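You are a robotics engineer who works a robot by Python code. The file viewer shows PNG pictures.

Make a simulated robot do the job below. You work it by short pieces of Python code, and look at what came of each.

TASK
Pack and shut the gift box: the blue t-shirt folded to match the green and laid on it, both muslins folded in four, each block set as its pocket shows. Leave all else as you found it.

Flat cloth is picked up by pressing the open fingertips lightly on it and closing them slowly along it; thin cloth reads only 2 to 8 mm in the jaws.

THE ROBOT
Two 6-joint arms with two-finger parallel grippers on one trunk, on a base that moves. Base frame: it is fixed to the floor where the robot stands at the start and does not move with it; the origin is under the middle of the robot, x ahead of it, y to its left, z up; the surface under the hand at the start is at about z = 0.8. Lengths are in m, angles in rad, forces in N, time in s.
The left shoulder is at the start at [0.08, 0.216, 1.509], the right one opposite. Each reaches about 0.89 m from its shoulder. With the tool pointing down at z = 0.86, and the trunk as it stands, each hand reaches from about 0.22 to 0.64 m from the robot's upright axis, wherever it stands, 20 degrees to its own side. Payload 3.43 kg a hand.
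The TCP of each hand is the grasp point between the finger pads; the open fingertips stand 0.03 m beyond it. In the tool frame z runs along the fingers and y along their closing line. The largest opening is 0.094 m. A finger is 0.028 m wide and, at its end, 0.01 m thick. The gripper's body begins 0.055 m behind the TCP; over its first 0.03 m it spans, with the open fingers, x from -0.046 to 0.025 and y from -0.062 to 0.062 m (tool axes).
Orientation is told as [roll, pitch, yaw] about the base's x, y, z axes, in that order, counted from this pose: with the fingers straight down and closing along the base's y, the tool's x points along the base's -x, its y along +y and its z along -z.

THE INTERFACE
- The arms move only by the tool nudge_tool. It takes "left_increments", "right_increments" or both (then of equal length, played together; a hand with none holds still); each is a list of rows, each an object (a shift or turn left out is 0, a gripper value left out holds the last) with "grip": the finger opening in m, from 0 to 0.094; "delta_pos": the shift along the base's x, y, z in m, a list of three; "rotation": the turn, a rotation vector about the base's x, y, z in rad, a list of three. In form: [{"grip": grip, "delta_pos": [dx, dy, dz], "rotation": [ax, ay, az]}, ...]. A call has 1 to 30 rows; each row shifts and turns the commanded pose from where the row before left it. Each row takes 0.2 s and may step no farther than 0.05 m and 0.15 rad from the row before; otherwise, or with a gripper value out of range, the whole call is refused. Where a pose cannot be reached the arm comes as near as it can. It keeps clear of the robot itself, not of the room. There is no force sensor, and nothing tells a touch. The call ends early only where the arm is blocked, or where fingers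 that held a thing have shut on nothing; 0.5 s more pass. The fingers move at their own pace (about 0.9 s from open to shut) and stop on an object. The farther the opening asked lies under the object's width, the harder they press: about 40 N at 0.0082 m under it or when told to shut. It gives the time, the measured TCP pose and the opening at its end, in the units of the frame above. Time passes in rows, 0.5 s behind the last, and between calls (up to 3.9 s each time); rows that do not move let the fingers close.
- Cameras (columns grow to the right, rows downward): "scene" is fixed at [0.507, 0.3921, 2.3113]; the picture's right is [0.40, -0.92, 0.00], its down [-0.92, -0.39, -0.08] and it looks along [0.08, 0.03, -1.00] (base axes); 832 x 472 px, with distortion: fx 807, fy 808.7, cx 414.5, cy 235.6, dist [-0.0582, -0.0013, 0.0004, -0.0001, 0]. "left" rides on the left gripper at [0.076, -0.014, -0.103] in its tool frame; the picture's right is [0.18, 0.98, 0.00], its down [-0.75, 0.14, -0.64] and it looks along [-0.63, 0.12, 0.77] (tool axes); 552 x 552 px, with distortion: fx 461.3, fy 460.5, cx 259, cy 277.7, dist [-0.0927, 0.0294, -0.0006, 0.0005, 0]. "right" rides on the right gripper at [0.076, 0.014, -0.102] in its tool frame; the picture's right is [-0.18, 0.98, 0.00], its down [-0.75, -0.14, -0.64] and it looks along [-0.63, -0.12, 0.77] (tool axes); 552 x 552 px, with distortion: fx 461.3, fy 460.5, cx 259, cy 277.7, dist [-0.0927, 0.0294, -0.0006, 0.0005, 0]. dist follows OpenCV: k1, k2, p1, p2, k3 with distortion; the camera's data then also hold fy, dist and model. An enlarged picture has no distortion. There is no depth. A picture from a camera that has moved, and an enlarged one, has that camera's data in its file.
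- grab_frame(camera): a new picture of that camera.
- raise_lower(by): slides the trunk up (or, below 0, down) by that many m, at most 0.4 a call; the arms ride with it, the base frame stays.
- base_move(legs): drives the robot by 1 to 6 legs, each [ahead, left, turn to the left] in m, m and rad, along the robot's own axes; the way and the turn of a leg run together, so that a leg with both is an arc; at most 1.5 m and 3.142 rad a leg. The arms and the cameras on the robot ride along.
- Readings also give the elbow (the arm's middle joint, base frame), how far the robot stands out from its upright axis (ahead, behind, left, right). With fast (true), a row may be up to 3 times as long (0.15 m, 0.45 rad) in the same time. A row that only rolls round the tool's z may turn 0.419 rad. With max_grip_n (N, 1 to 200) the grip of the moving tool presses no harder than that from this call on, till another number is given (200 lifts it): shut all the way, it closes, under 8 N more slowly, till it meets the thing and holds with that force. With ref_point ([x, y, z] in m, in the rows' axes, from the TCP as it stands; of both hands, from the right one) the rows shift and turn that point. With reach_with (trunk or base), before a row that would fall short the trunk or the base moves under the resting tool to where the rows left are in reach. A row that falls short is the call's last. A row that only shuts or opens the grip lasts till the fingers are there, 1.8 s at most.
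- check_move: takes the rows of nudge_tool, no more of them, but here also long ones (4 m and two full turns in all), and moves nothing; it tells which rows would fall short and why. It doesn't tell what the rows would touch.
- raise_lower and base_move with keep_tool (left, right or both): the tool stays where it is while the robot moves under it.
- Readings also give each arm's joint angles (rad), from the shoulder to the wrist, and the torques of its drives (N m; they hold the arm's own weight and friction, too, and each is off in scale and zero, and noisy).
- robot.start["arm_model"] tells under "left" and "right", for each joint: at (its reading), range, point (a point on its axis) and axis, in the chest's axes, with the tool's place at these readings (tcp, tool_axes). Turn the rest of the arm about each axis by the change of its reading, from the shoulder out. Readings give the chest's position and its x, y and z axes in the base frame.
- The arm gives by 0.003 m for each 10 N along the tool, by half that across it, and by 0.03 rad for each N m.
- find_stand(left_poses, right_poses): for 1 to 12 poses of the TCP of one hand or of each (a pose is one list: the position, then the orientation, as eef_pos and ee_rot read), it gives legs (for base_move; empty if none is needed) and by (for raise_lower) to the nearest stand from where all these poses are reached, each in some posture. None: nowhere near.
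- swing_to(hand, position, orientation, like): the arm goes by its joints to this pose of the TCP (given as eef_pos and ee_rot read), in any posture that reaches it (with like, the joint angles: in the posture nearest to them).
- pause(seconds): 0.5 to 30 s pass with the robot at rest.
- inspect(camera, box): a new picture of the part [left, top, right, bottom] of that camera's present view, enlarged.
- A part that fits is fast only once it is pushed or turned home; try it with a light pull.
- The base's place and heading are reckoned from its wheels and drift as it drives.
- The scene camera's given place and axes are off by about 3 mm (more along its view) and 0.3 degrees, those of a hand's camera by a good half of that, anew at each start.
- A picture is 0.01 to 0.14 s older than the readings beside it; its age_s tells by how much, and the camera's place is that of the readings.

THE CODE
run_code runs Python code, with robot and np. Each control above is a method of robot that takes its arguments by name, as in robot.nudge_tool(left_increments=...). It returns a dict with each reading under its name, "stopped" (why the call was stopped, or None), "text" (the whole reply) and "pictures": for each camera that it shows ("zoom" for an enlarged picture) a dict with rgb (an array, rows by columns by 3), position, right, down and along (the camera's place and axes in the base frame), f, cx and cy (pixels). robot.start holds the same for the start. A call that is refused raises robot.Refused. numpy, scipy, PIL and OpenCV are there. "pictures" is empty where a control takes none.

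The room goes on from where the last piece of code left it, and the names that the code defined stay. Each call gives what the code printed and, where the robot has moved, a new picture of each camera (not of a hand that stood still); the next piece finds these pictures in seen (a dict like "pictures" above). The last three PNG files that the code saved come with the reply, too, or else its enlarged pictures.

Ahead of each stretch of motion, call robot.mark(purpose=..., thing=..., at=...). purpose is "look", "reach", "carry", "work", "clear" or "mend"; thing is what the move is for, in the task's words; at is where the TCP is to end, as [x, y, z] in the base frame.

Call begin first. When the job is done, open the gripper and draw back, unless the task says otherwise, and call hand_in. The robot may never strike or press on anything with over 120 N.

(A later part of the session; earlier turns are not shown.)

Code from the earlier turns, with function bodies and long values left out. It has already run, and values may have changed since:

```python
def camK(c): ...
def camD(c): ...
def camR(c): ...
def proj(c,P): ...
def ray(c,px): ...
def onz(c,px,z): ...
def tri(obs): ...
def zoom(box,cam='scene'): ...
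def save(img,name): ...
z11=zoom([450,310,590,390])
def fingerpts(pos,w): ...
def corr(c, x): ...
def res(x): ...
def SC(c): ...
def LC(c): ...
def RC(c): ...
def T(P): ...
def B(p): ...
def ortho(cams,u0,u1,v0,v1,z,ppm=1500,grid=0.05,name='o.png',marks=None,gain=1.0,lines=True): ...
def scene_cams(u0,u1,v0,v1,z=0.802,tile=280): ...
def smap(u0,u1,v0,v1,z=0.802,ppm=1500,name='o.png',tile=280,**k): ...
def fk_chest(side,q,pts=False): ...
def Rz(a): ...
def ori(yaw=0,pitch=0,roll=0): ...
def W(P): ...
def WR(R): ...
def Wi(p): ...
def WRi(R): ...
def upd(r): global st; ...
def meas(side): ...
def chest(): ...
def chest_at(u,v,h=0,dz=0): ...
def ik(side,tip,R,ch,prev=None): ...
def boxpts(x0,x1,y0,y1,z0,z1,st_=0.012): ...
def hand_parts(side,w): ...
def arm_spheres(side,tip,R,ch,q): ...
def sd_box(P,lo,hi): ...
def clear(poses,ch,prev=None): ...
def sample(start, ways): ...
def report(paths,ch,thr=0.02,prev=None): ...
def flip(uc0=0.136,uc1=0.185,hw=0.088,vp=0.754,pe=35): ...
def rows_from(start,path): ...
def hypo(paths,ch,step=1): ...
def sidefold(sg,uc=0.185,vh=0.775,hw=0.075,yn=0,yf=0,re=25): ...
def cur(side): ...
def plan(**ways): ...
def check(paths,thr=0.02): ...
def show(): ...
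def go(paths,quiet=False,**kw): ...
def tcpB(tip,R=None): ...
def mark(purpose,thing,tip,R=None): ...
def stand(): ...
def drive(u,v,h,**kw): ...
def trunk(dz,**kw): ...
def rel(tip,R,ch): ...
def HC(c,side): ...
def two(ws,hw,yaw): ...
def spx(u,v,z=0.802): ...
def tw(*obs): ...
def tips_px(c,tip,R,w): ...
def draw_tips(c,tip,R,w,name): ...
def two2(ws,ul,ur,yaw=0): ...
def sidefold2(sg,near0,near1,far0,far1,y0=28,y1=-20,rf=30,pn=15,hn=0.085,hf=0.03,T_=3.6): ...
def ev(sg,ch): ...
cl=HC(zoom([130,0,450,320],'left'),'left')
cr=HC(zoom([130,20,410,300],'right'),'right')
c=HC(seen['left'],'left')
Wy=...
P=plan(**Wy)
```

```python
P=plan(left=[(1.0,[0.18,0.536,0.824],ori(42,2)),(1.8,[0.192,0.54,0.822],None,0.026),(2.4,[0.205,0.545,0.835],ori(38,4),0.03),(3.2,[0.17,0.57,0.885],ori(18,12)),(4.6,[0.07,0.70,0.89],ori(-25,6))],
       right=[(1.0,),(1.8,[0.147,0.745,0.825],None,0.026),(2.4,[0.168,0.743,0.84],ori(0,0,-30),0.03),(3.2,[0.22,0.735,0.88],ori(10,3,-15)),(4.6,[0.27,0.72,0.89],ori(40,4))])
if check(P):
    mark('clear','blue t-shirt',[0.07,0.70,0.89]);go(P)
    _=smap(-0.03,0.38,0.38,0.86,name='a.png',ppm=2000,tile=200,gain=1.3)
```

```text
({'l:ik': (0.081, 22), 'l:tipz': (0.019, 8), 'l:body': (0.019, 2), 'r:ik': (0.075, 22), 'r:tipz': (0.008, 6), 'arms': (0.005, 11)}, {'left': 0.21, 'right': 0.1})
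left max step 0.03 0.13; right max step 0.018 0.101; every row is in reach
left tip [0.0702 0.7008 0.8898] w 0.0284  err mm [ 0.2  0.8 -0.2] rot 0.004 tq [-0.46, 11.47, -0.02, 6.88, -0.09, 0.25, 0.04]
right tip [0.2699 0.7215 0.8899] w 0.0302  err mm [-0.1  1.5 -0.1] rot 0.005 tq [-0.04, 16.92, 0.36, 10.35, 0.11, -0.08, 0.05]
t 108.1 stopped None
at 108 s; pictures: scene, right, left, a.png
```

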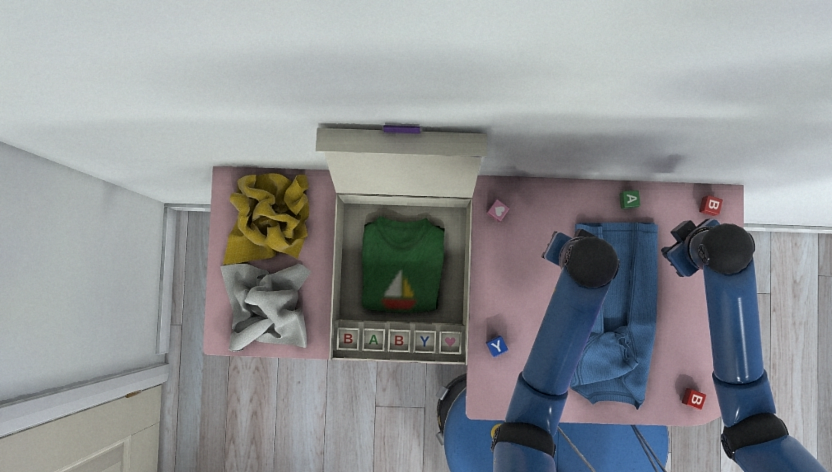

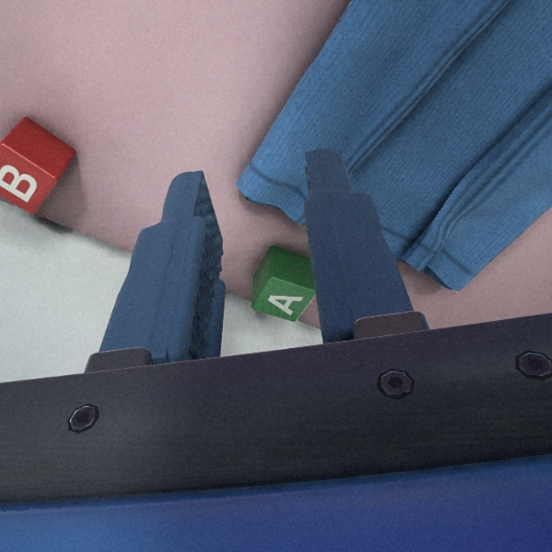

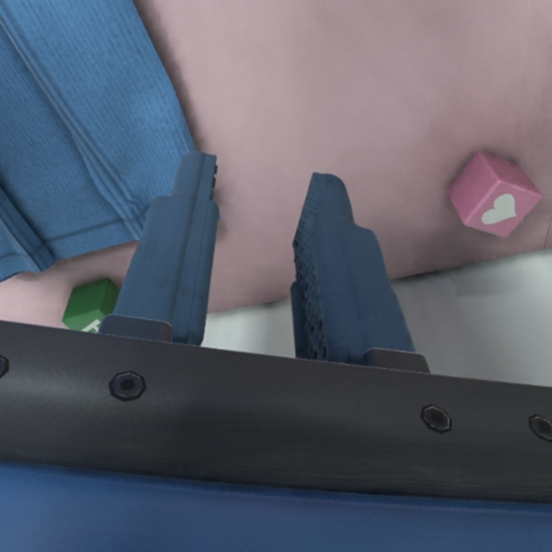

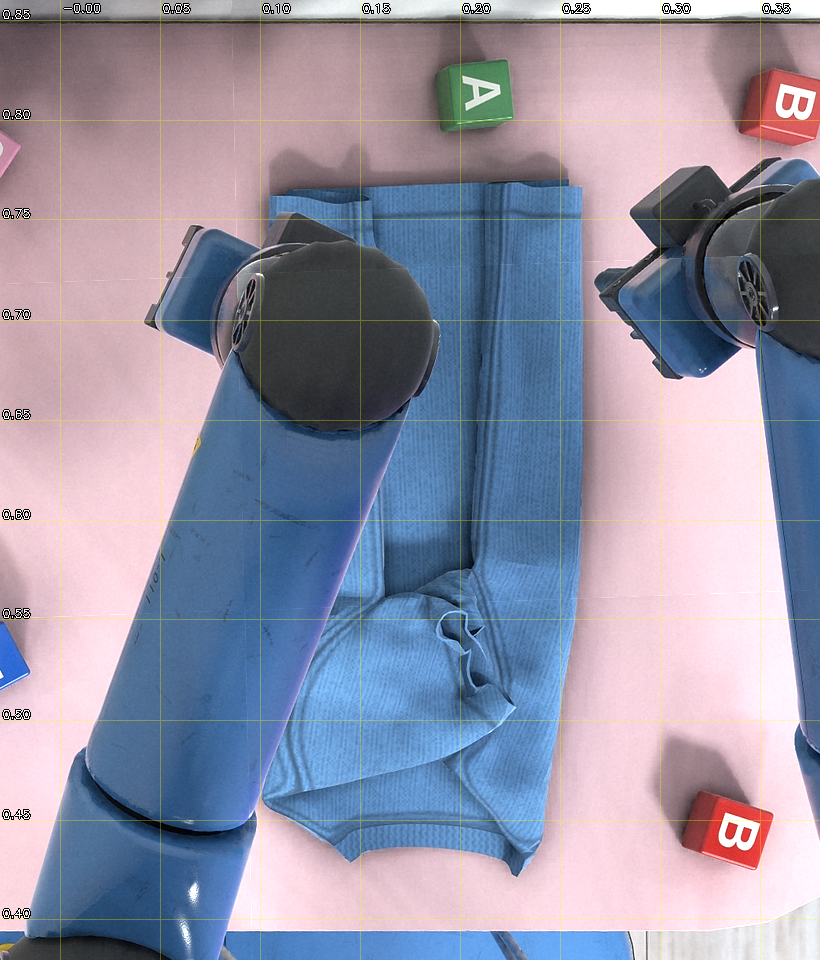

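```python
cl=HC(seen['left'],'left');cr=HC(seen['right'],'right')
print(tw((cr,(238,183)),spx(0.2605,0.7665)),tw((cr,(458,290)),spx(0.104,0.7615)))
_=ortho(HC(zoom([220,60,552,330],'right'),'right'),0.08,0.28,0.69,0.80,0.812,ppm=4500,grid=0.01,name='a.png')
def half(pe,ve=0.468,ze=0.838,ul=0.122,ur=0.244):
    ws=[(0.6,0.738,0.828,3),(1.4,0.70,0.885,8),(2.4,0.61,0.93,18),(3.4,0.52,0.90,pe*0.9),(4.4,ve,ze,pe)]
    return two2(ws,ul,ur,90)
for pe in (20,28,35):
    Wy=half(pe);ps={k:sample(([Wy[k][0][1][0],0.745,.803],ori(-90 if k=='left' else 90),0.0),Wy[k]) for k in Wy}
    print(pe,report(ps,chest()),hypo(ps,chest(),2))
```

```text
(array([0.2586, 0.7661, 0.8098]), array([0.0005, 0.0005])) (array([0.1027, 0.7619, 0.8118]), array([0.0015, 0.0015]))
20 ({'l:ik': (0.105, 11), 'l:tipz': (0.007, 0), 'l:body': (-0.023, 21), 'r:ik': (0.106, 11), 'r:tipz': (0.007, 0), 'r:body': (-0.022, 21), 'arms': (0.026, 0)}, {'left': 0.1, 'right': 0.1}) every row is in reach
28 ({'l:ik': (0.087, 9), 'l:tipz': (0.007, 0), 'l:body': (-0.031, 21), 'r:ik': (0.086, 9), 'r:tipz': (0.007, 0), 'r:body': (-0.027, 21), 'arms': (0.026, 12)}, {'left': 0.1, 'right': 0.1}) left hand would fall short: row 11, 12 (row 11: the arm would meet the robot's body; short by 0.006 m and 0.0 rad; no clear posture reaches the last pose from here; it does with the base -0.071 m ahead and 0.071 to the left; it does with the tool turned by [-0.087, 0.244, 0.0] rad about the base axes; with reach_with the robot looks for a place from which the rows are in reach)
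right hand would fall short: row 12 (row 12: the arm would meet the robot's body; short by 0.013 m and 0.0 rad; no clear posture reaches the last pose from here; it does with the base 0.0 m ahead and 0.1 to the left; it does with the tool turned by [-0.227, 0.105, -0.087] rad about the base axes; with reach_with the robot looks for a place from which the rows are in reach)
35 ({'l:ik': (0.079, 9), 'l:tipz': (0.007, 0), 'l:body': (-0.041, 21), 'r:ik': (0.078, 9), 'r:tipz': (0.007, 0), 'r:body': (-0.042, 21), 'arms': (0.026, 0)}, {'left': 0.1, 'right': 0.1}) left hand would fall short: row 10, 11, 12 (row 10: the arm would meet the robot's body; short by 0.005 m and 0.0 rad; no clear posture reaches the last pose from here; it does with the base -0.1 m ahead and 0.0 to the left; it does with the tool turned by [-0.087, 0.244, 0.0] rad about the base axes; with reach_with the robot looks for a place from which the rows are in reach)
right hand would fall short: row 10, 11, 12 (row 10: the arm would meet the robot's body; short by 0.003 m and 0.0 rad; no clear posture reaches the last pose from here; it does with the base 0.0 m ahead and 0.1 to the left; it does with the tool turned by [-0.087, 0.244, 0.0] rad about the base axes; with reach_with the robot looks for a place from which the rows are in reach)
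at 108 s; pictures: scene, a.png
```

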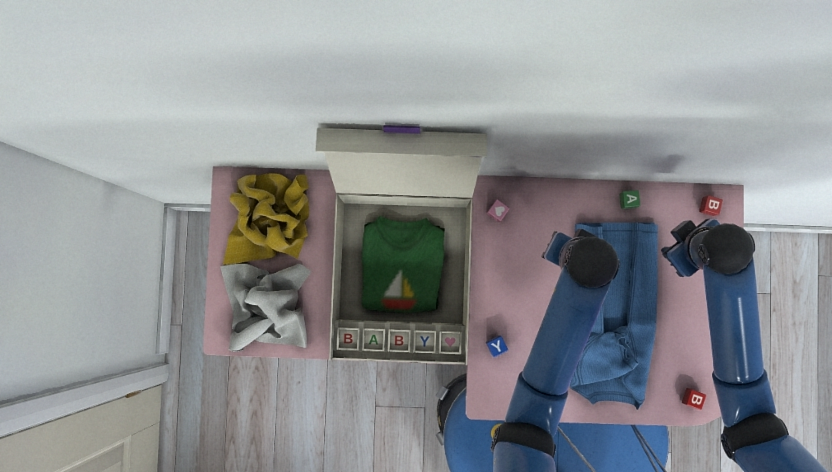

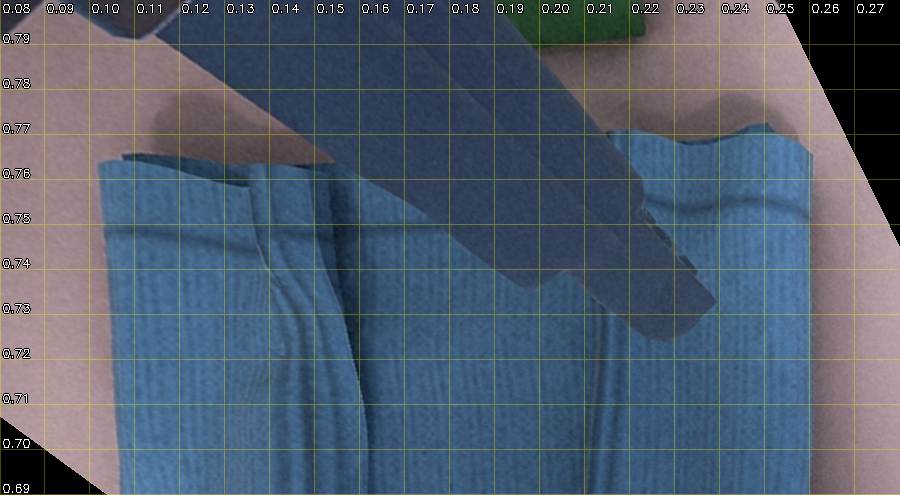

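```python
mark('reach','blue t-shirt hem',[0.119,0.757,0.803],ori(-90))
drive(0.18,0.14,0)
P=plan(left=[(1.8,[0.117,0.752,0.85],ori(-88),0.032),(2.2,[0.119,0.757,0.832],ori(-90))],right=[(1.8,[0.246,0.755,0.85],ori(88),0.032),(2.2,[0.244,0.76,0.832],ori(90))])
if check(P):
    go(P)
    cl=HC(zoom([130,20,410,300],'left'),'left');cr=HC(zoom([110,20,390,300],'right'),'right')
    draw_tips(cl,[0.119,0.757,.81],ori(-90),0.032,'a.png');draw_tips(cr,[0.244,0.76,.81],ori(90),0.032,'b.png')
```

```text
stand [ 0.182   0.1414  0.2432 -0.1395] None
({'l:ik': (0.079, 0), 'r:ik': (0.075, 0), 'r:A': (0.018, 10), 'arms': (0.029, 10)}, {'left': 0.16, 'right': 0.12})
left max step 0.019 0.166; right max step 0.016 0.124; every row is in reach
Traceback (most recent call last):
  File "code50", line 6, in <module>
    go(P)
    ~~^^^
  File "code16", line 28, in go
    r=upd(robot.nudge_tool(**a,**kw))
          ~~~~~~~~~~~~~~~~^^^^^^^^^^
Refused: row 4 steps farther than a row can; nothing moved
at 110 s; pictures: scene, right, left
```

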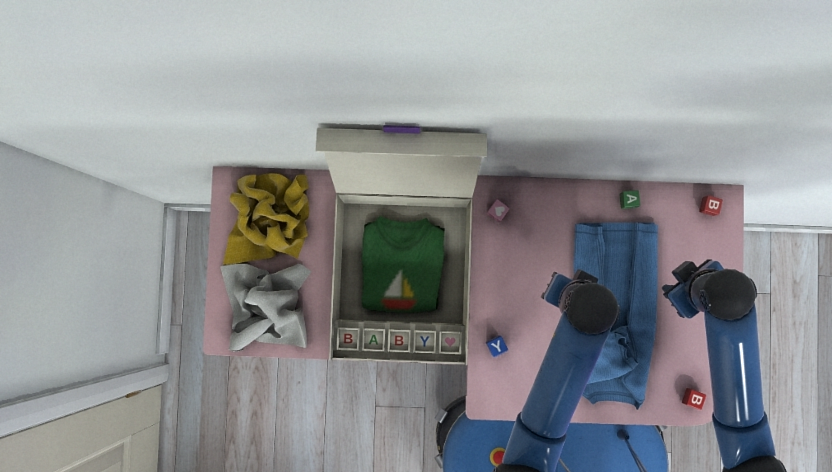

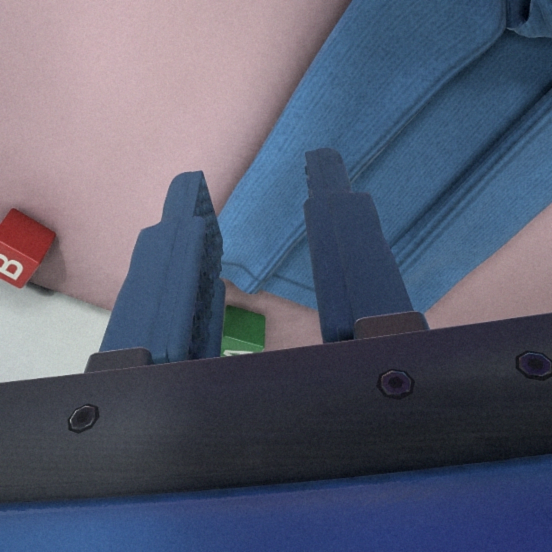

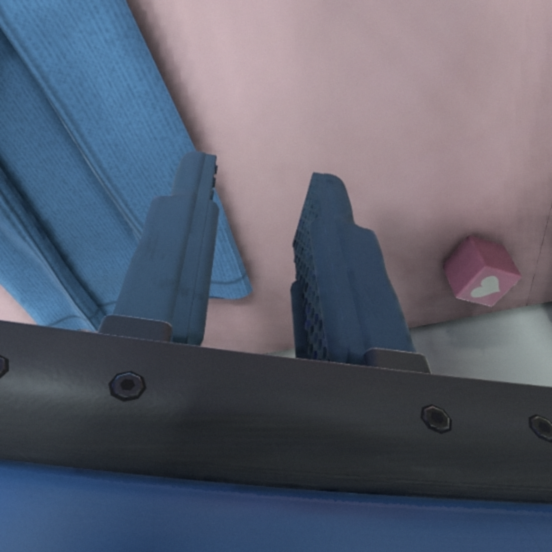

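```python
def plan(**ways):
    sc=1.0
    while True:
        out={k:sample(cur(k),[(round(w[0]*sc/0.2)*0.2 if sc>1 and i==len(ws)-1 else w[0]*sc,)+tuple(w[1:]) for i,w in enumerate(ws)]) for k,ws in ways.items()}
        m=max(max(np.linalg.norm(r['delta_pos'])/0.048,np.linalg.norm(r['rotation'])/0.145) for k,p in out.items() for r in rows_from(cur(k),p))
        if m<=1: return out
        sc*=1.06
P=plan(left=[(1.8,[0.117,0.752,0.85],ori(-88),0.032),(2.2,[0.119,0.757,0.832],ori(-90))],right=[(1.8,[0.246,0.755,0.85],ori(88),0.032),(2.2,[0.244,0.76,0.832],ori(90))])
if check(P):
    go(P)
    cl=HC(zoom([130,20,410,300],'left'),'left');cr=HC(zoom([110,20,390,300],'right'),'right')
    draw_tips(cl,[0.119,0.757,.81],ori(-90),0.032,'a.png');draw_tips(cr,[0.244,0.76,.81],ori(90),0.032,'b.png')
```

```text
({'l:ik': (0.078, 0), 'r:ik': (0.073, 0), 'r:A': (0.018, 12), 'arms': (0.029, 12)}, {'left': 0.14, 'right': 0.1})
left max step 0.016 0.139; right max step 0.013 0.104; every row is in reach
left tip [0.1184 0.7591 0.8309] w 0.0317  err mm [-0.6  2.1 -1.1] rot 0.008 tq [0.0, 17.97, -0.02, 7.04, 0.02, -0.18, 0.04]
right tip [0.2442 0.7617 0.8307] w 0.0302  err mm [ 0.2  1.7 -1.3] rot 0.005 tq [0.46, 22.56, 0.29, 11.15, 0.12, -0.25, 0.12]
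t 112.7 stopped None
at 113 s; pictures: scene, right, left, a.png, b.png
```

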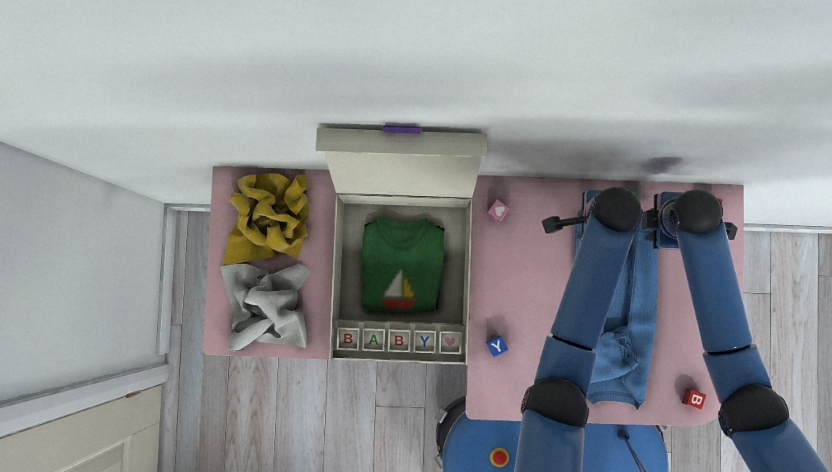

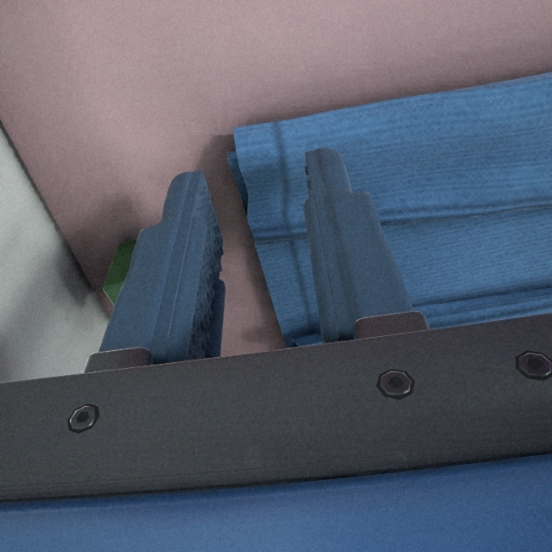

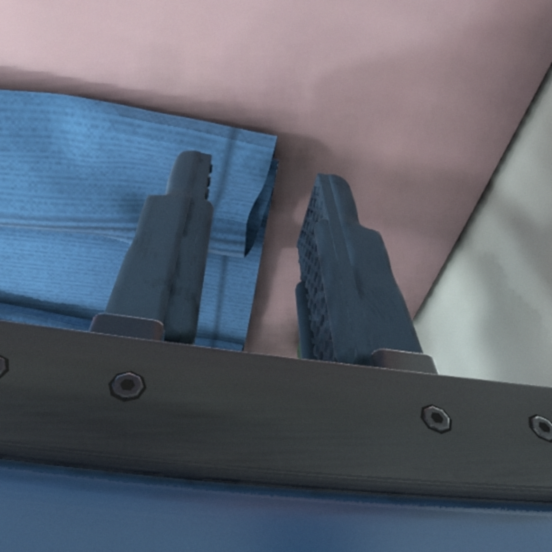

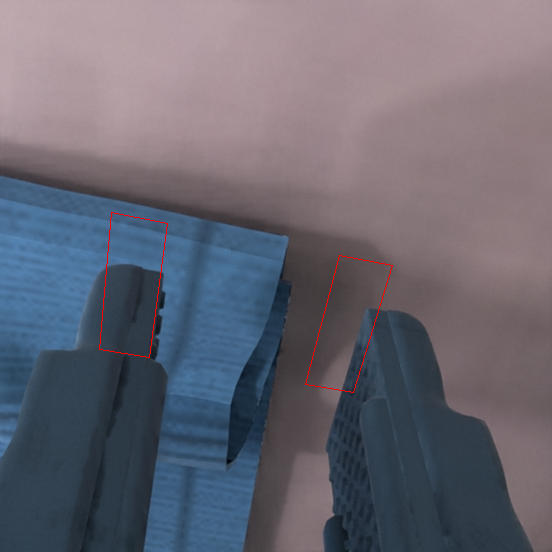

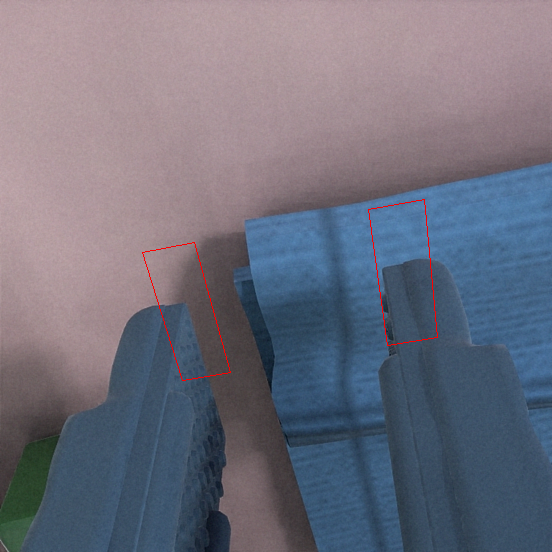

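```python
P=plan(left=[(0.9,[0.12,0.754,0.8035]),(1.2,),(2.6,[0.12,0.742,0.8035],None,0.0),(3.0,)],right=[(0.9,[0.244,0.757,0.8035]),(1.2,),(2.6,[0.244,0.745,0.8035],None,0.0),(3.0,)])
if check(P):
    go(P)
    za=zoom([160,100,400,340],'left');zb_=zoom([140,100,380,340],'right')
```

```text
({'l:tipz': (0.001, 4), 'r:tipz': (0.001, 4), 'r:A': (0.014, 1), 'arms': (0.028, 4)}, {'left': 0.03, 'right': 0.03})
left max step 0.008 0.0; right max step 0.008 0.0; every row is in reach
left tip [0.1202 0.7446 0.8042] w 0.0036  err mm [0.2 2.6 0.7] rot 0.004 tq [0.49, 14.75, -0.08, 5.52, 0.12, -0.22, -0.05]
right tip [0.2435 0.7476 0.8043] w 0.0036  err mm [-0.5  2.6  0.8] rot 0.007 tq [0.49, 18.76, 0.27, 8.97, 0.01, -0.29, 0.02]
t 116.8 stopped None
at 117 s; pictures: scene, right, left, 231_zoom.png, 232_zoom.png
```

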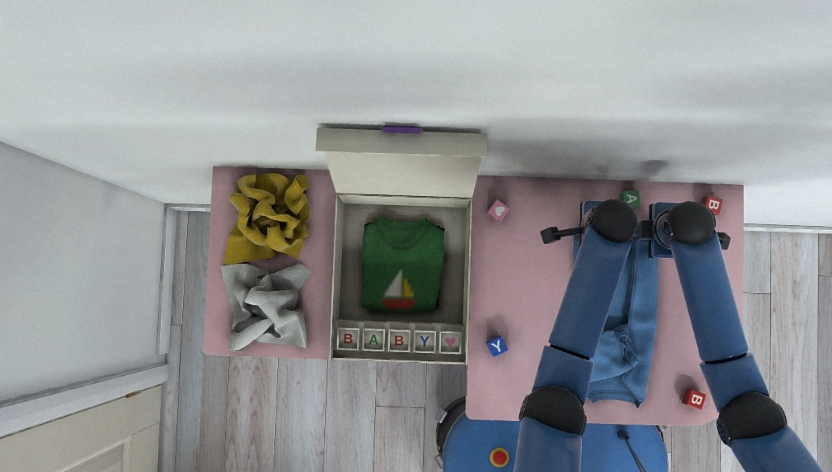

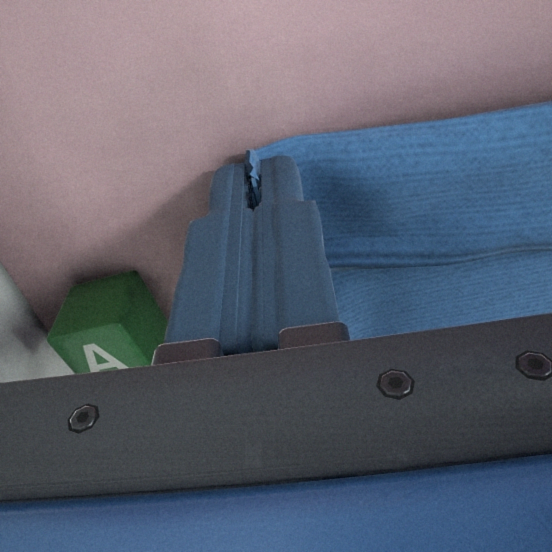

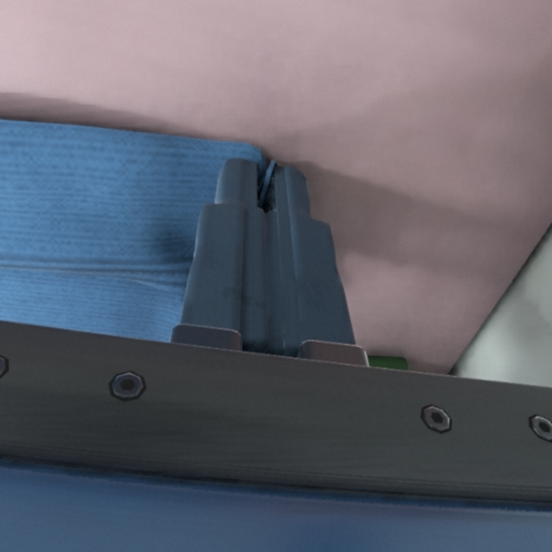

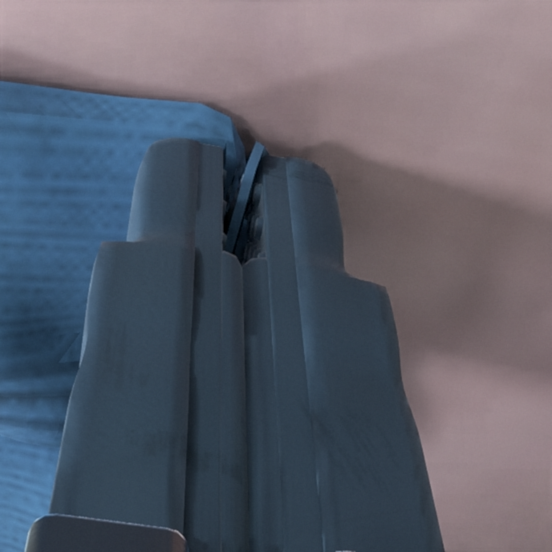

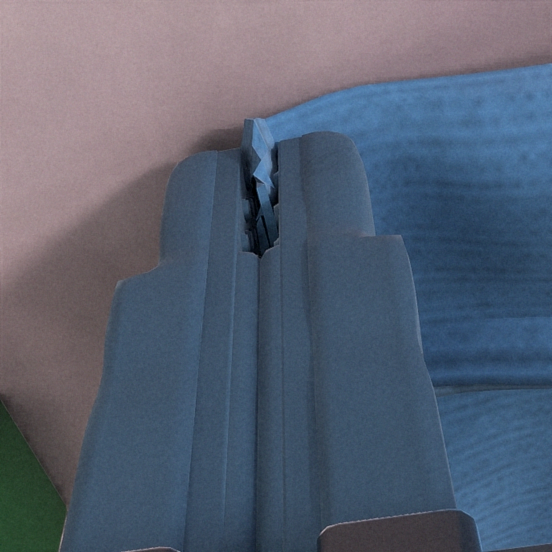

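```python
P=plan(**two2([(0.6,0.737,0.83,3),(1.4,0.695,0.888,10),(2.4,0.605,0.925,24),(3.4,0.52,0.893,38),(4.4,0.465,0.834,42)],0.119,0.243,90))
if check(P):
    mark('work','blue t-shirt',[0.119,0.465,0.834],ori(-90,42));go(P)
    _=smap(0.03,0.33,0.38,0.68,name='a.png',ppm=2500,tile=200,gain=1.3,z=0.815)
```

```text
({'l:tipz': (0.008, 0), 'l:body': (-0.028, 21), 'r:tipz': (0.008, 0), 'r:body': (-0.025, 20), 'arms': (0.028, 2)}, {'left': 0.12, 'right': 0.11})
left max step 0.022 0.058; right max step 0.022 0.058; left hand would fall short: row 22 (row 22: the arm would meet the robot's body; short by 0.006 m and 0.0 rad; no clear posture reaches the last pose from here; it does with the base -0.071 m ahead and 0.071 to the left; it does with the tool turned by [-0.087, 0.244, 0.0] rad about the base axes; with reach_with the robot looks for a place from which the rows are in reach)
at 117 s; pictures: scene
```

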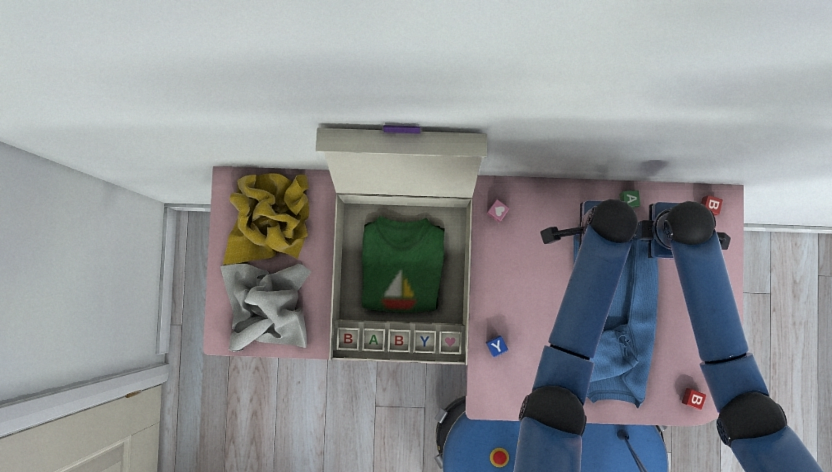

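```python
P=plan(**two2([(0.6,0.737,0.83,3),(1.4,0.695,0.888,10),(2.4,0.605,0.925,24),(3.4,0.52,0.893,34),(4.4,0.465,0.834,36)],0.119,0.243,90))
if check(P):
    mark('work','blue t-shirt',[0.119,0.465,0.834],ori(-90,36));go(P)
    _=smap(0.03,0.33,0.38,0.68,name='a.png',ppm=2500,tile=200,gain=1.3,z=0.815)
```

```text
({'l:tipz': (0.008, 0), 'l:body': (-0.026, 21), 'r:tipz': (0.008, 0), 'r:body': (-0.024, 21), 'arms': (0.028, 2)}, {'left': 0.12, 'right': 0.11})
left max step 0.022 0.054; right max step 0.022 0.054; every row is in reach
left tip [0.1184 0.4667 0.8329] w 0.0036  err mm [-0.6  1.7 -1.1] rot 0.004 tq [0.02, -0.2, -0.07, 7.35, -0.63, 0.36, -0.01]
right tip [0.2428 0.4665 0.8327] w 0.0032  err mm [-0.2  1.5 -1.3] rot 0.003 tq [-0.4, 0.8, -0.55, 11.02, -0.67, 0.12, 0.09]
t 122.6 stopped None
at 123 s; pictures: scene, right, left, a.png
```

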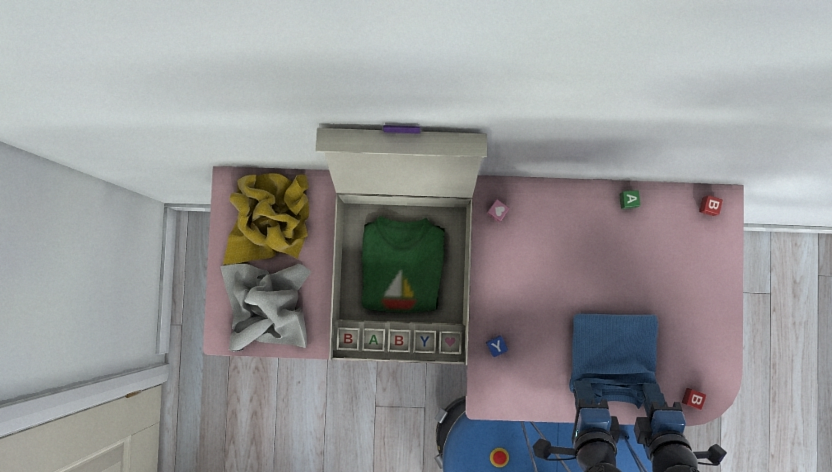

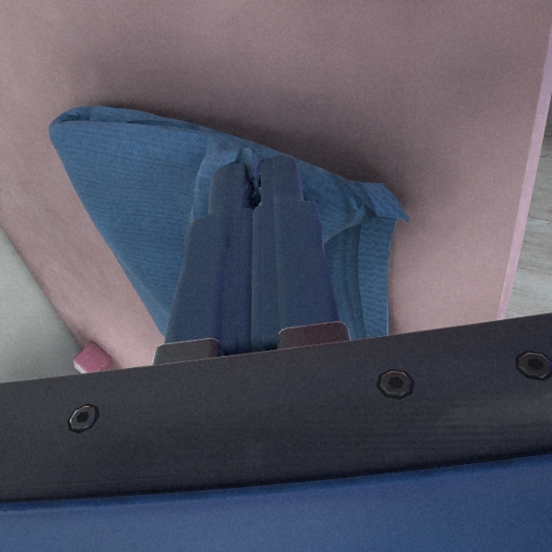

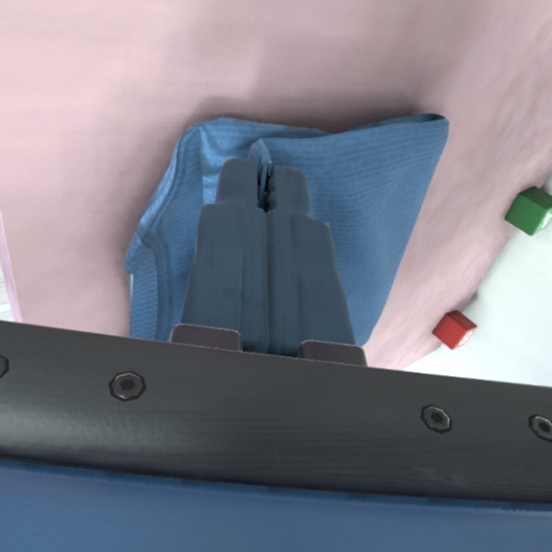

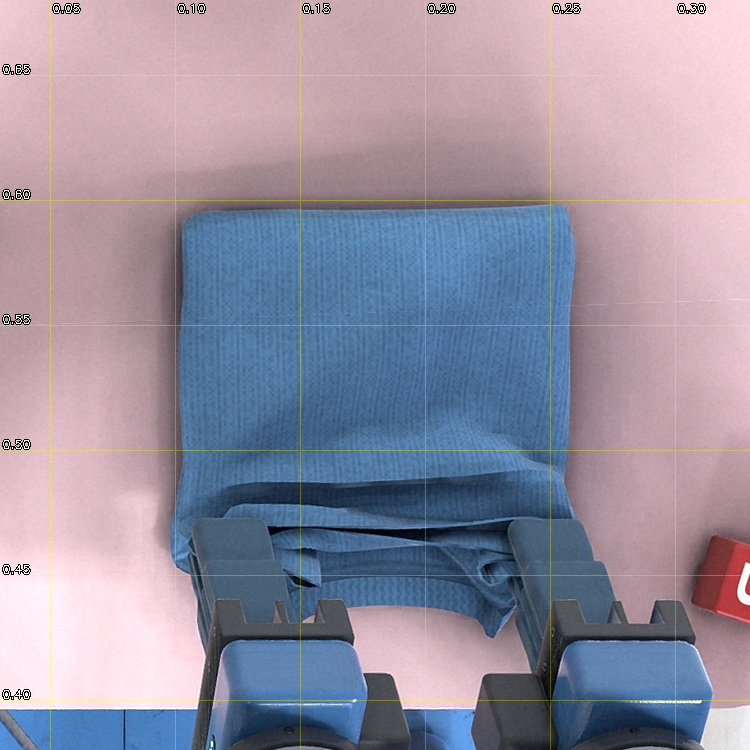

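```python
P=plan(left=[(0.8,[0.119,0.457,0.829],ori(-90,28),0.024),(1.6,[0.119,0.435,0.827],ori(-90,18),0.026),(2.2,[0.119,0.435,0.865],ori(-90,16),0.03),(3.8,[0.18,0.575,0.875],ori(-90,4),0.04),(4.2,[0.181,0.584,0.86],ori(-90,0))],
       right=[(0.8,[0.243,0.457,0.829],ori(90,28),0.024),(1.6,[0.243,0.435,0.827],ori(90,18),0.026),(2.2,[0.25,0.435,0.865],ori(90,16),0.03),(3.6,[0.37,0.50,0.93],ori(70,20)),(4.2,)])
if check(P):
    mark('clear','blue t-shirt',[0.181,0.584,0.86],ori(-90));go(P)
    _=smap(0.03,0.33,0.38,0.68,name='a.png',ppm=2500,tile=200,gain=1.3,z=0.815)
    cl=HC(zoom([60,0,400,340],'left'),'left');draw_tips(cl,[0.181,0.584,.815],ori(-90),0.04,'b.png')
```

```text
({'l:ik': (0.067, 19), 'l:tipz': (0.017, 3), 'l:body': (-0.025, 0), 'r:ik': (0.051, 17), 'r:tipz': (0.017, 3), 'r:body': (-0.023, 0), 'arms': (0.028, 0)}, {'left': 0.09, 'right': 0.15})
left max step 0.028 0.052; right max step 0.03 0.076; every row is in reach
left tip [0.1805 0.5861 0.8587] w 0.0396  err mm [-0.5  2.1 -1.3] rot 0.003 tq [0.08, 12.08, -0.06, 6.45, 0.02, -0.11, -0.02]
right tip [0.3701 0.502  0.9287] w 0.0284  err mm [ 0.1  2.  -1.3] rot 0.005 tq [0.74, 3.57, -0.12, 10.51, 0.12, 0.15, 0.07]
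t 127.9 stopped None
at 128 s; pictures: scene, right, left, a.png, b.png
```

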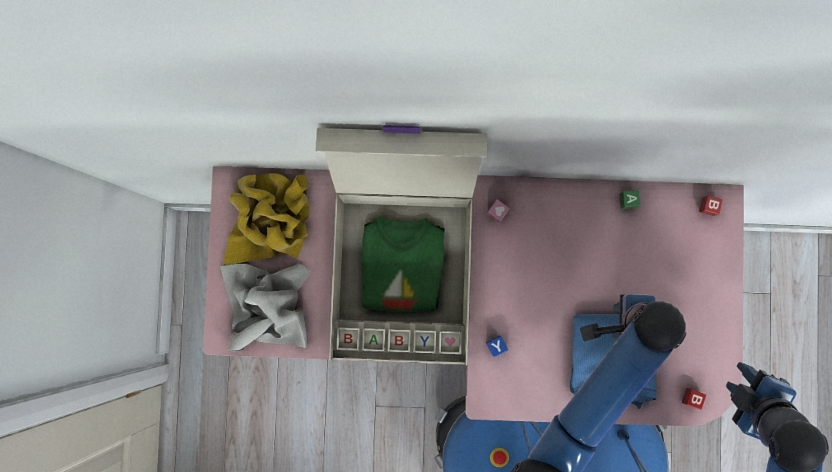

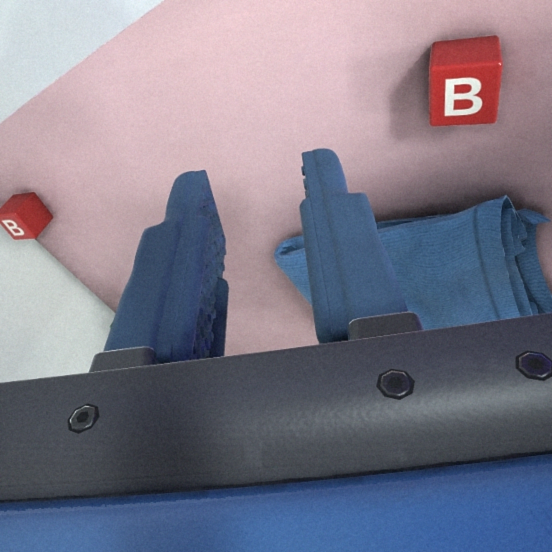

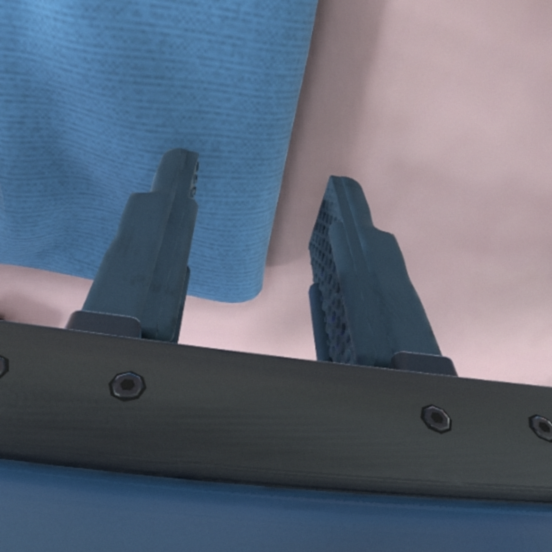

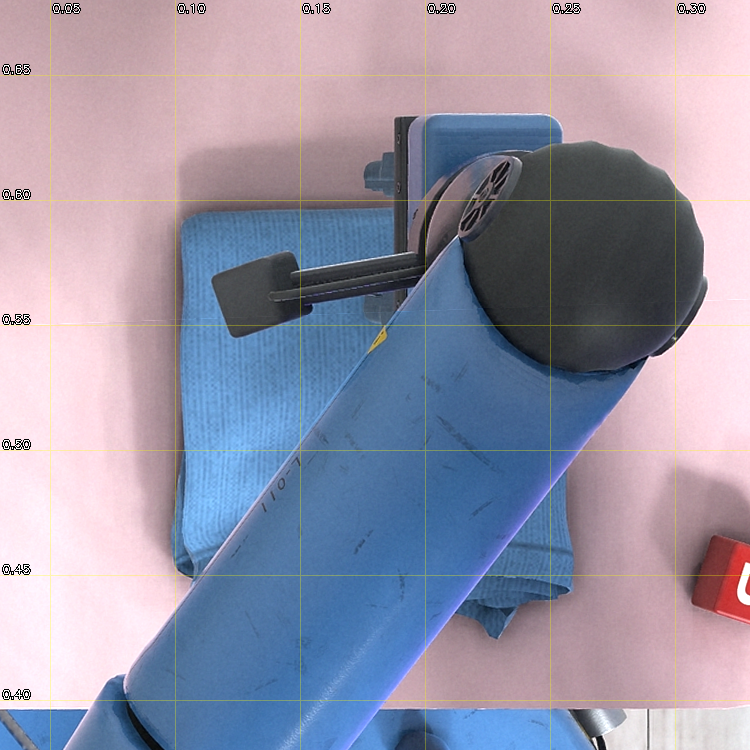

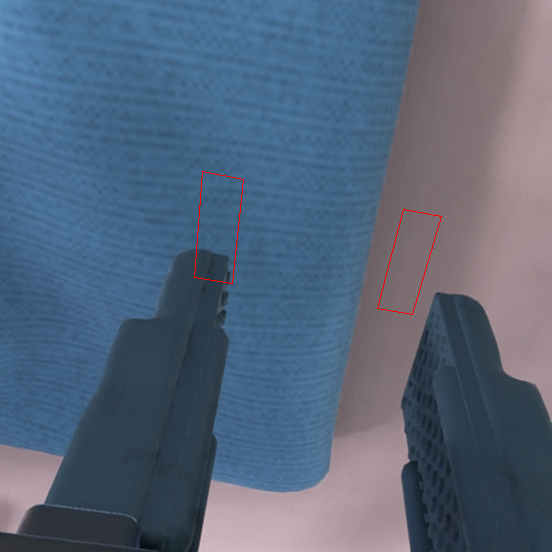

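```python
P=plan(left=[(0.8,[0.181,0.582,0.822]),(1.4,[0.181,0.582,0.8035]),(1.6,),(3.2,[0.181,0.57,0.8035],None,0.0),(3.6,)])
if check(P):
    mark('reach','folded blue t-shirt',[0.181,0.57,0.8035],ori(-90));go(P,max_grip_n=30)
```

```text
({'l:ik': (0.094, 0), 'l:tipz': (0.001, 6), 'r:ik': (0.051, 0)}, {'left': 0.03, 'right': 0.01})
left max step 0.011 0.0; every row is in reach
left tip [0.1817 0.5738 0.8073] w 0.0043  err mm [0.7 3.8 3.8] rot 0.010 tq [-1.53, 4.21, -0.08, 2.58, 0.45, -0.63, 0.01]
right tip [0.3701 0.5016 0.9283] w 0.0284  err mm [ 0.1  1.6 -1.7] rot 0.005 tq [-0.99, 2.09, 0.11, 10.9, -0.05, 0.23, 0.07]
t 131.7 stopped None
at 132 s; pictures: scene, left
```

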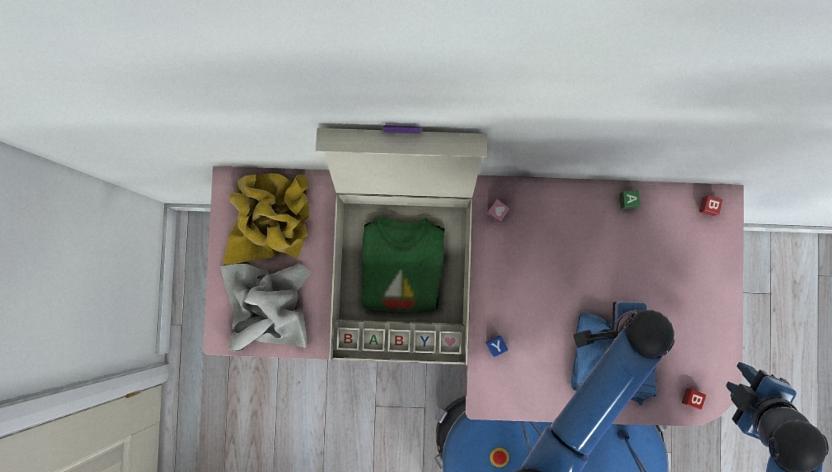

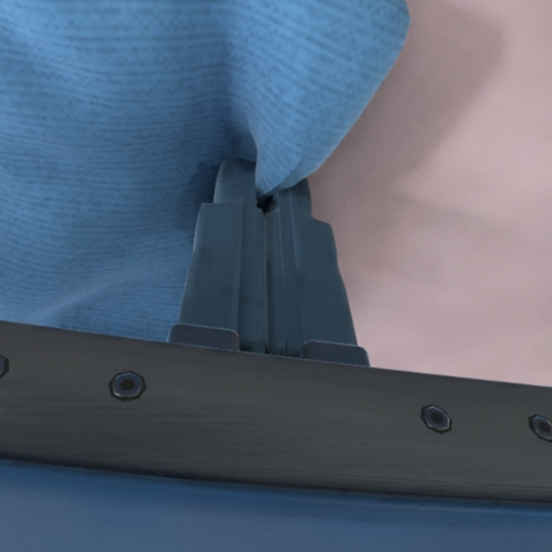

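```python
P=plan(left=[(0.6,[0.181,0.566,0.835],ori(-90,3)),(1.6,[0.178,0.55,0.91],ori(-90,16)),(2.6,[0.165,0.56,0.985],ori(-90,28))])
if check(P):
    mark('carry','folded blue t-shirt',[-0.216,0.62,0.85],ori(-90));go(P)
    zr_=robot.grab_frame(camera='right')['pictures']['right'];save(zr_['rgb'],'b.png')
    _=smap(0.03,0.38,0.38,0.68,name='a.png',ppm=2500,tile=200,gain=1.3,z=0.9)
```

```text
({'l:ik': (0.085, 12), 'l:tipz': (0.009, 0), 'r:ik': (0.052, 0)}, {'left': 0.07, 'right': 0.01})
left max step 0.018 0.052; every row is in reach
left tip [0.164  0.5622 0.9833] w 0.0043  err mm [-1.   2.2 -1.7] rot 0.006 tq [-0.41, 7.58, -0.05, 6.55, -0.38, 0.79, -0.05]
right tip [0.3702 0.5021 0.9282] w 0.0284  err mm [ 0.2  2.1 -1.8] rot 0.005 tq [-0.31, 2.4, -0.02, 10.45, 0.2, 0.25, 0.11]
t 134.7 stopped None
at 135 s; pictures: scene, left, b.png, a.png
```

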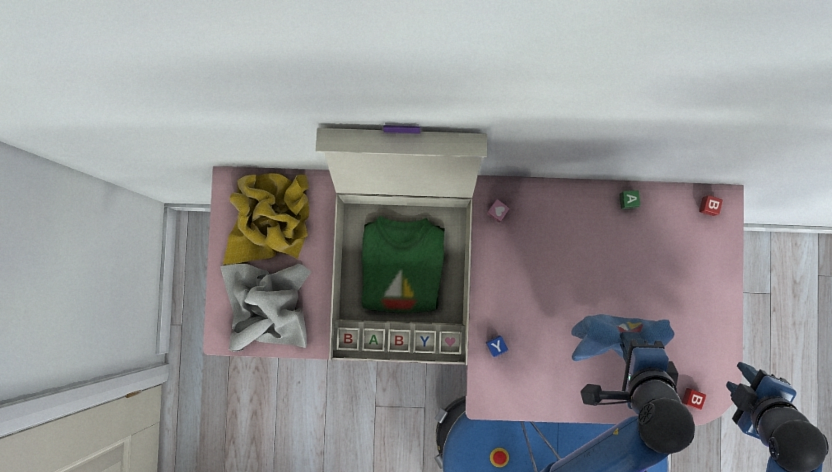

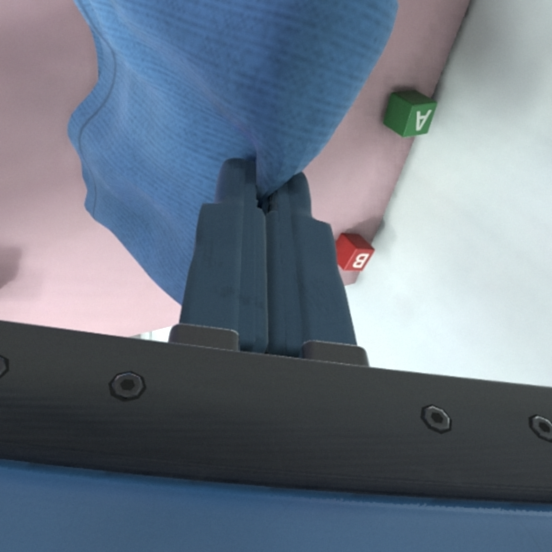

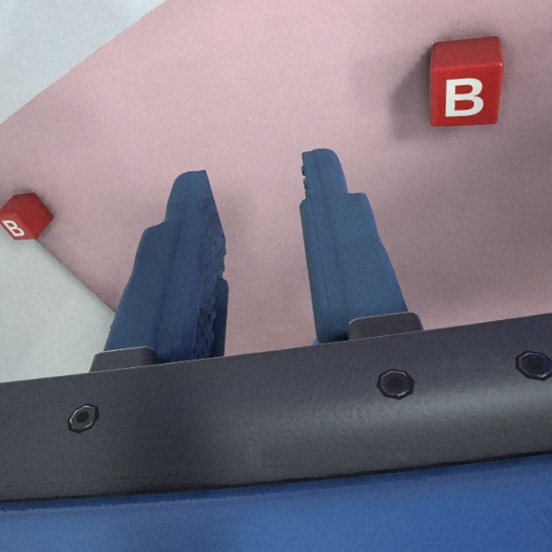

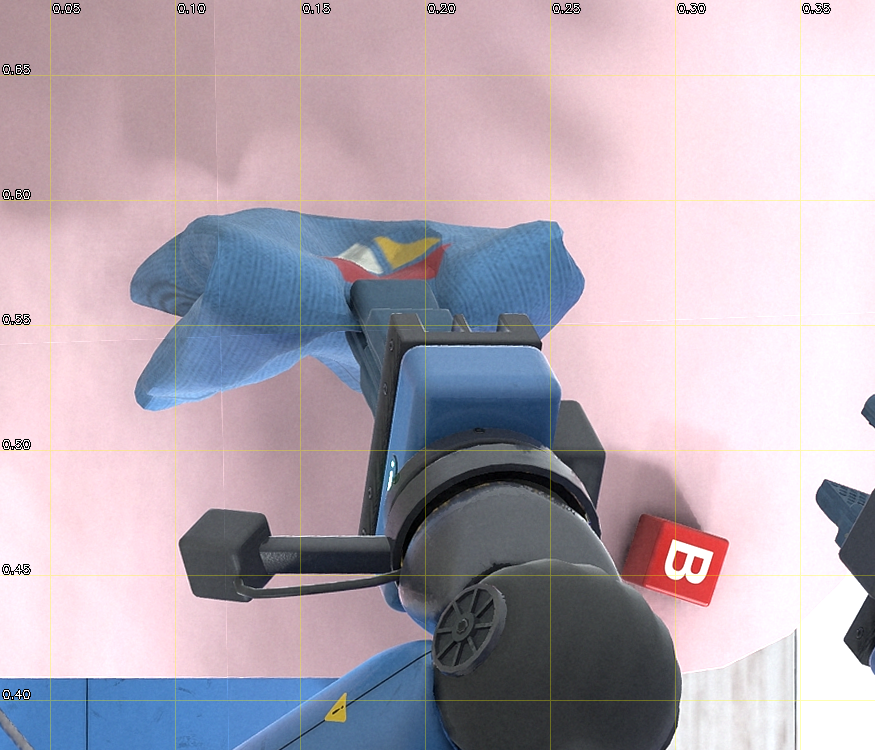

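```python
P=plan(left=[(1.0,[0.11,0.60,1.075],ori(-90,38)),(2.2,[-0.04,0.665,1.112],ori(-90,42)),(3.6,[-0.218,0.715,1.105],ori(-90,45))])
if check(P):
    go(P)
    _=smap(-0.37,-0.07,0.48,0.86,name='a.png',ppm=2500,tile=200,gain=1.5,z=0.96)
```

```text
({'l:ik': (0.004, 7), 'r:ik': (0.051, 0)}, {'left': 0.12, 'right': 0.01})
left max step 0.032 0.043; every row is in reach
left tip [-0.2182  0.7167  1.103 ] w 0.0043  err mm [-0.2  1.7 -2. ] rot 0.006 tq [-0.33, 12.77, -0.03, 5.95, 0.22, 1.3, 0.03]
right tip [0.37   0.5021 0.9281] w 0.0284  err mm [ 0.   2.1 -1.9] rot 0.005 tq [0.0, 2.23, -0.84, 11.02, 0.04, 0.14, 0.21]
t 139.9 stopped None
at 140 s; pictures: scene, left, a.png
```

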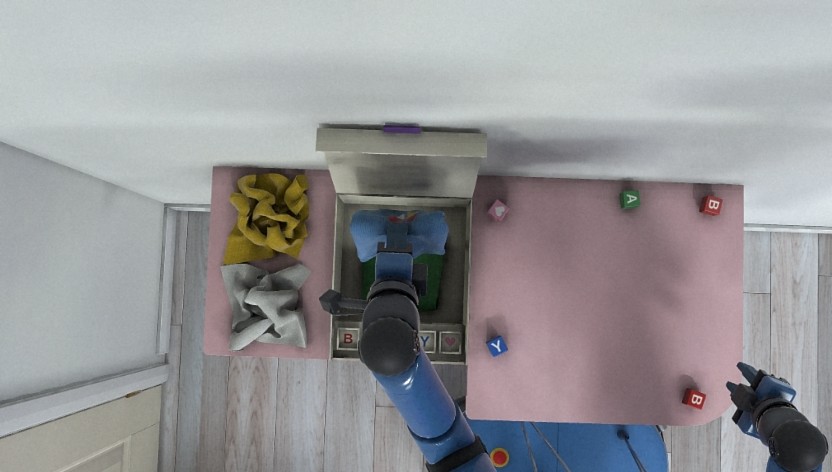

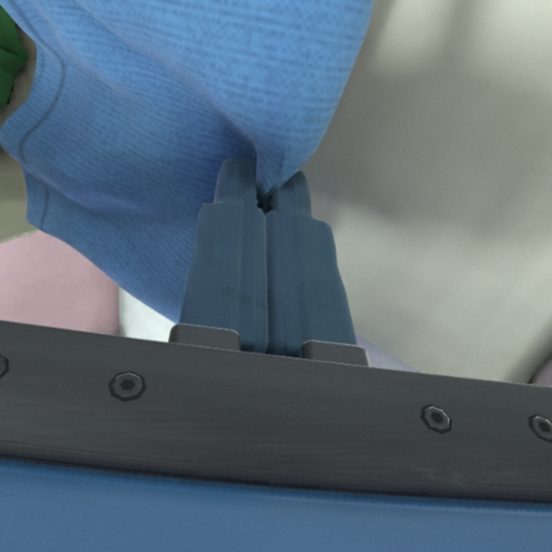

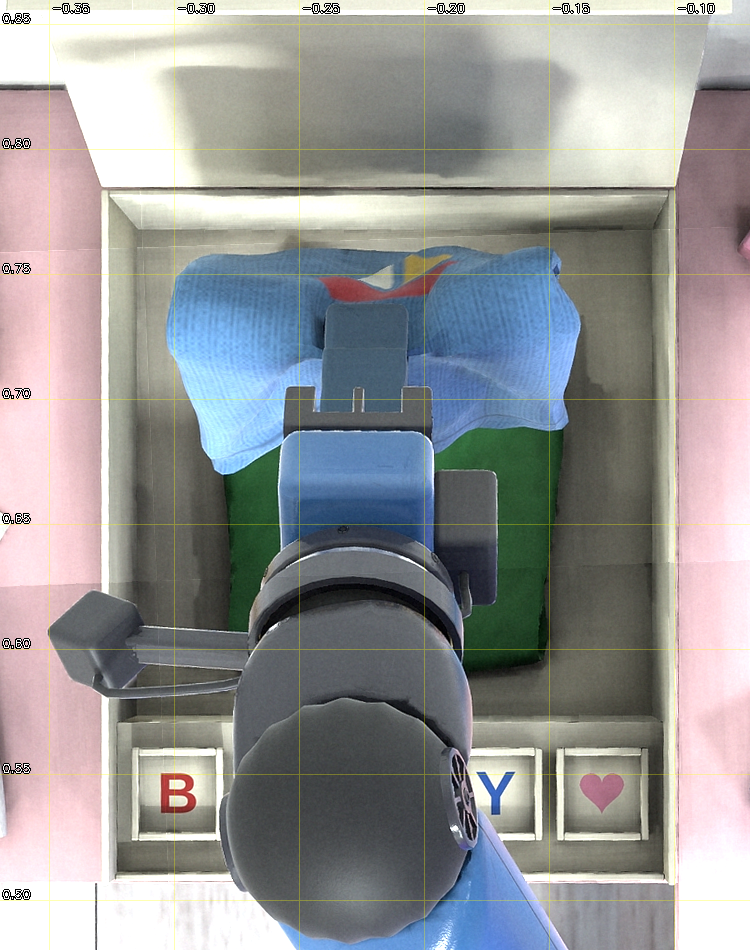

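```python
u=-0.217
P=plan(left=[(1.0,[u,0.745,1.03],ori(-90,48)),(1.8,[u,0.758,0.972],ori(-90,50)),(2.4,[u,0.75,0.953],ori(-90,50)),(3.0,[u,0.722,0.938],ori(-90,48)),(3.6,[u,0.69,0.915],ori(-90,43)),(4.4,[u,0.65,0.885],ori(-90,33)),(5.4,[u,0.617,0.858],ori(-90,19))])
if check(P):
    go(P)
    _=smap(-0.37,-0.07,0.48,0.86,name='a.png',ppm=2500,tile=200,gain=1.5,z=0.84)
```

```text
({'l:shelf': (0.013, 26), 'r:ik': (0.051, 0)}, {'left': 0.07, 'right': 0.01})
left max step 0.019 0.058; every row is in reach
left tip [-0.2168  0.619   0.8567] w 0.0043  err mm [ 0.2  2.  -1.3] rot 0.006 tq [-0.05, 9.7, -0.02, 6.84, 0.07, 0.16, 0.03]
right tip [0.3701 0.5021 0.9281] w 0.0284  err mm [ 0.1  2.1 -1.9] rot 0.005 tq [-0.39, 2.37, -0.25, 11.43, 0.09, 0.29, 0.07]
t 146.5 stopped None
at 147 s; pictures: scene, left, a.png
```

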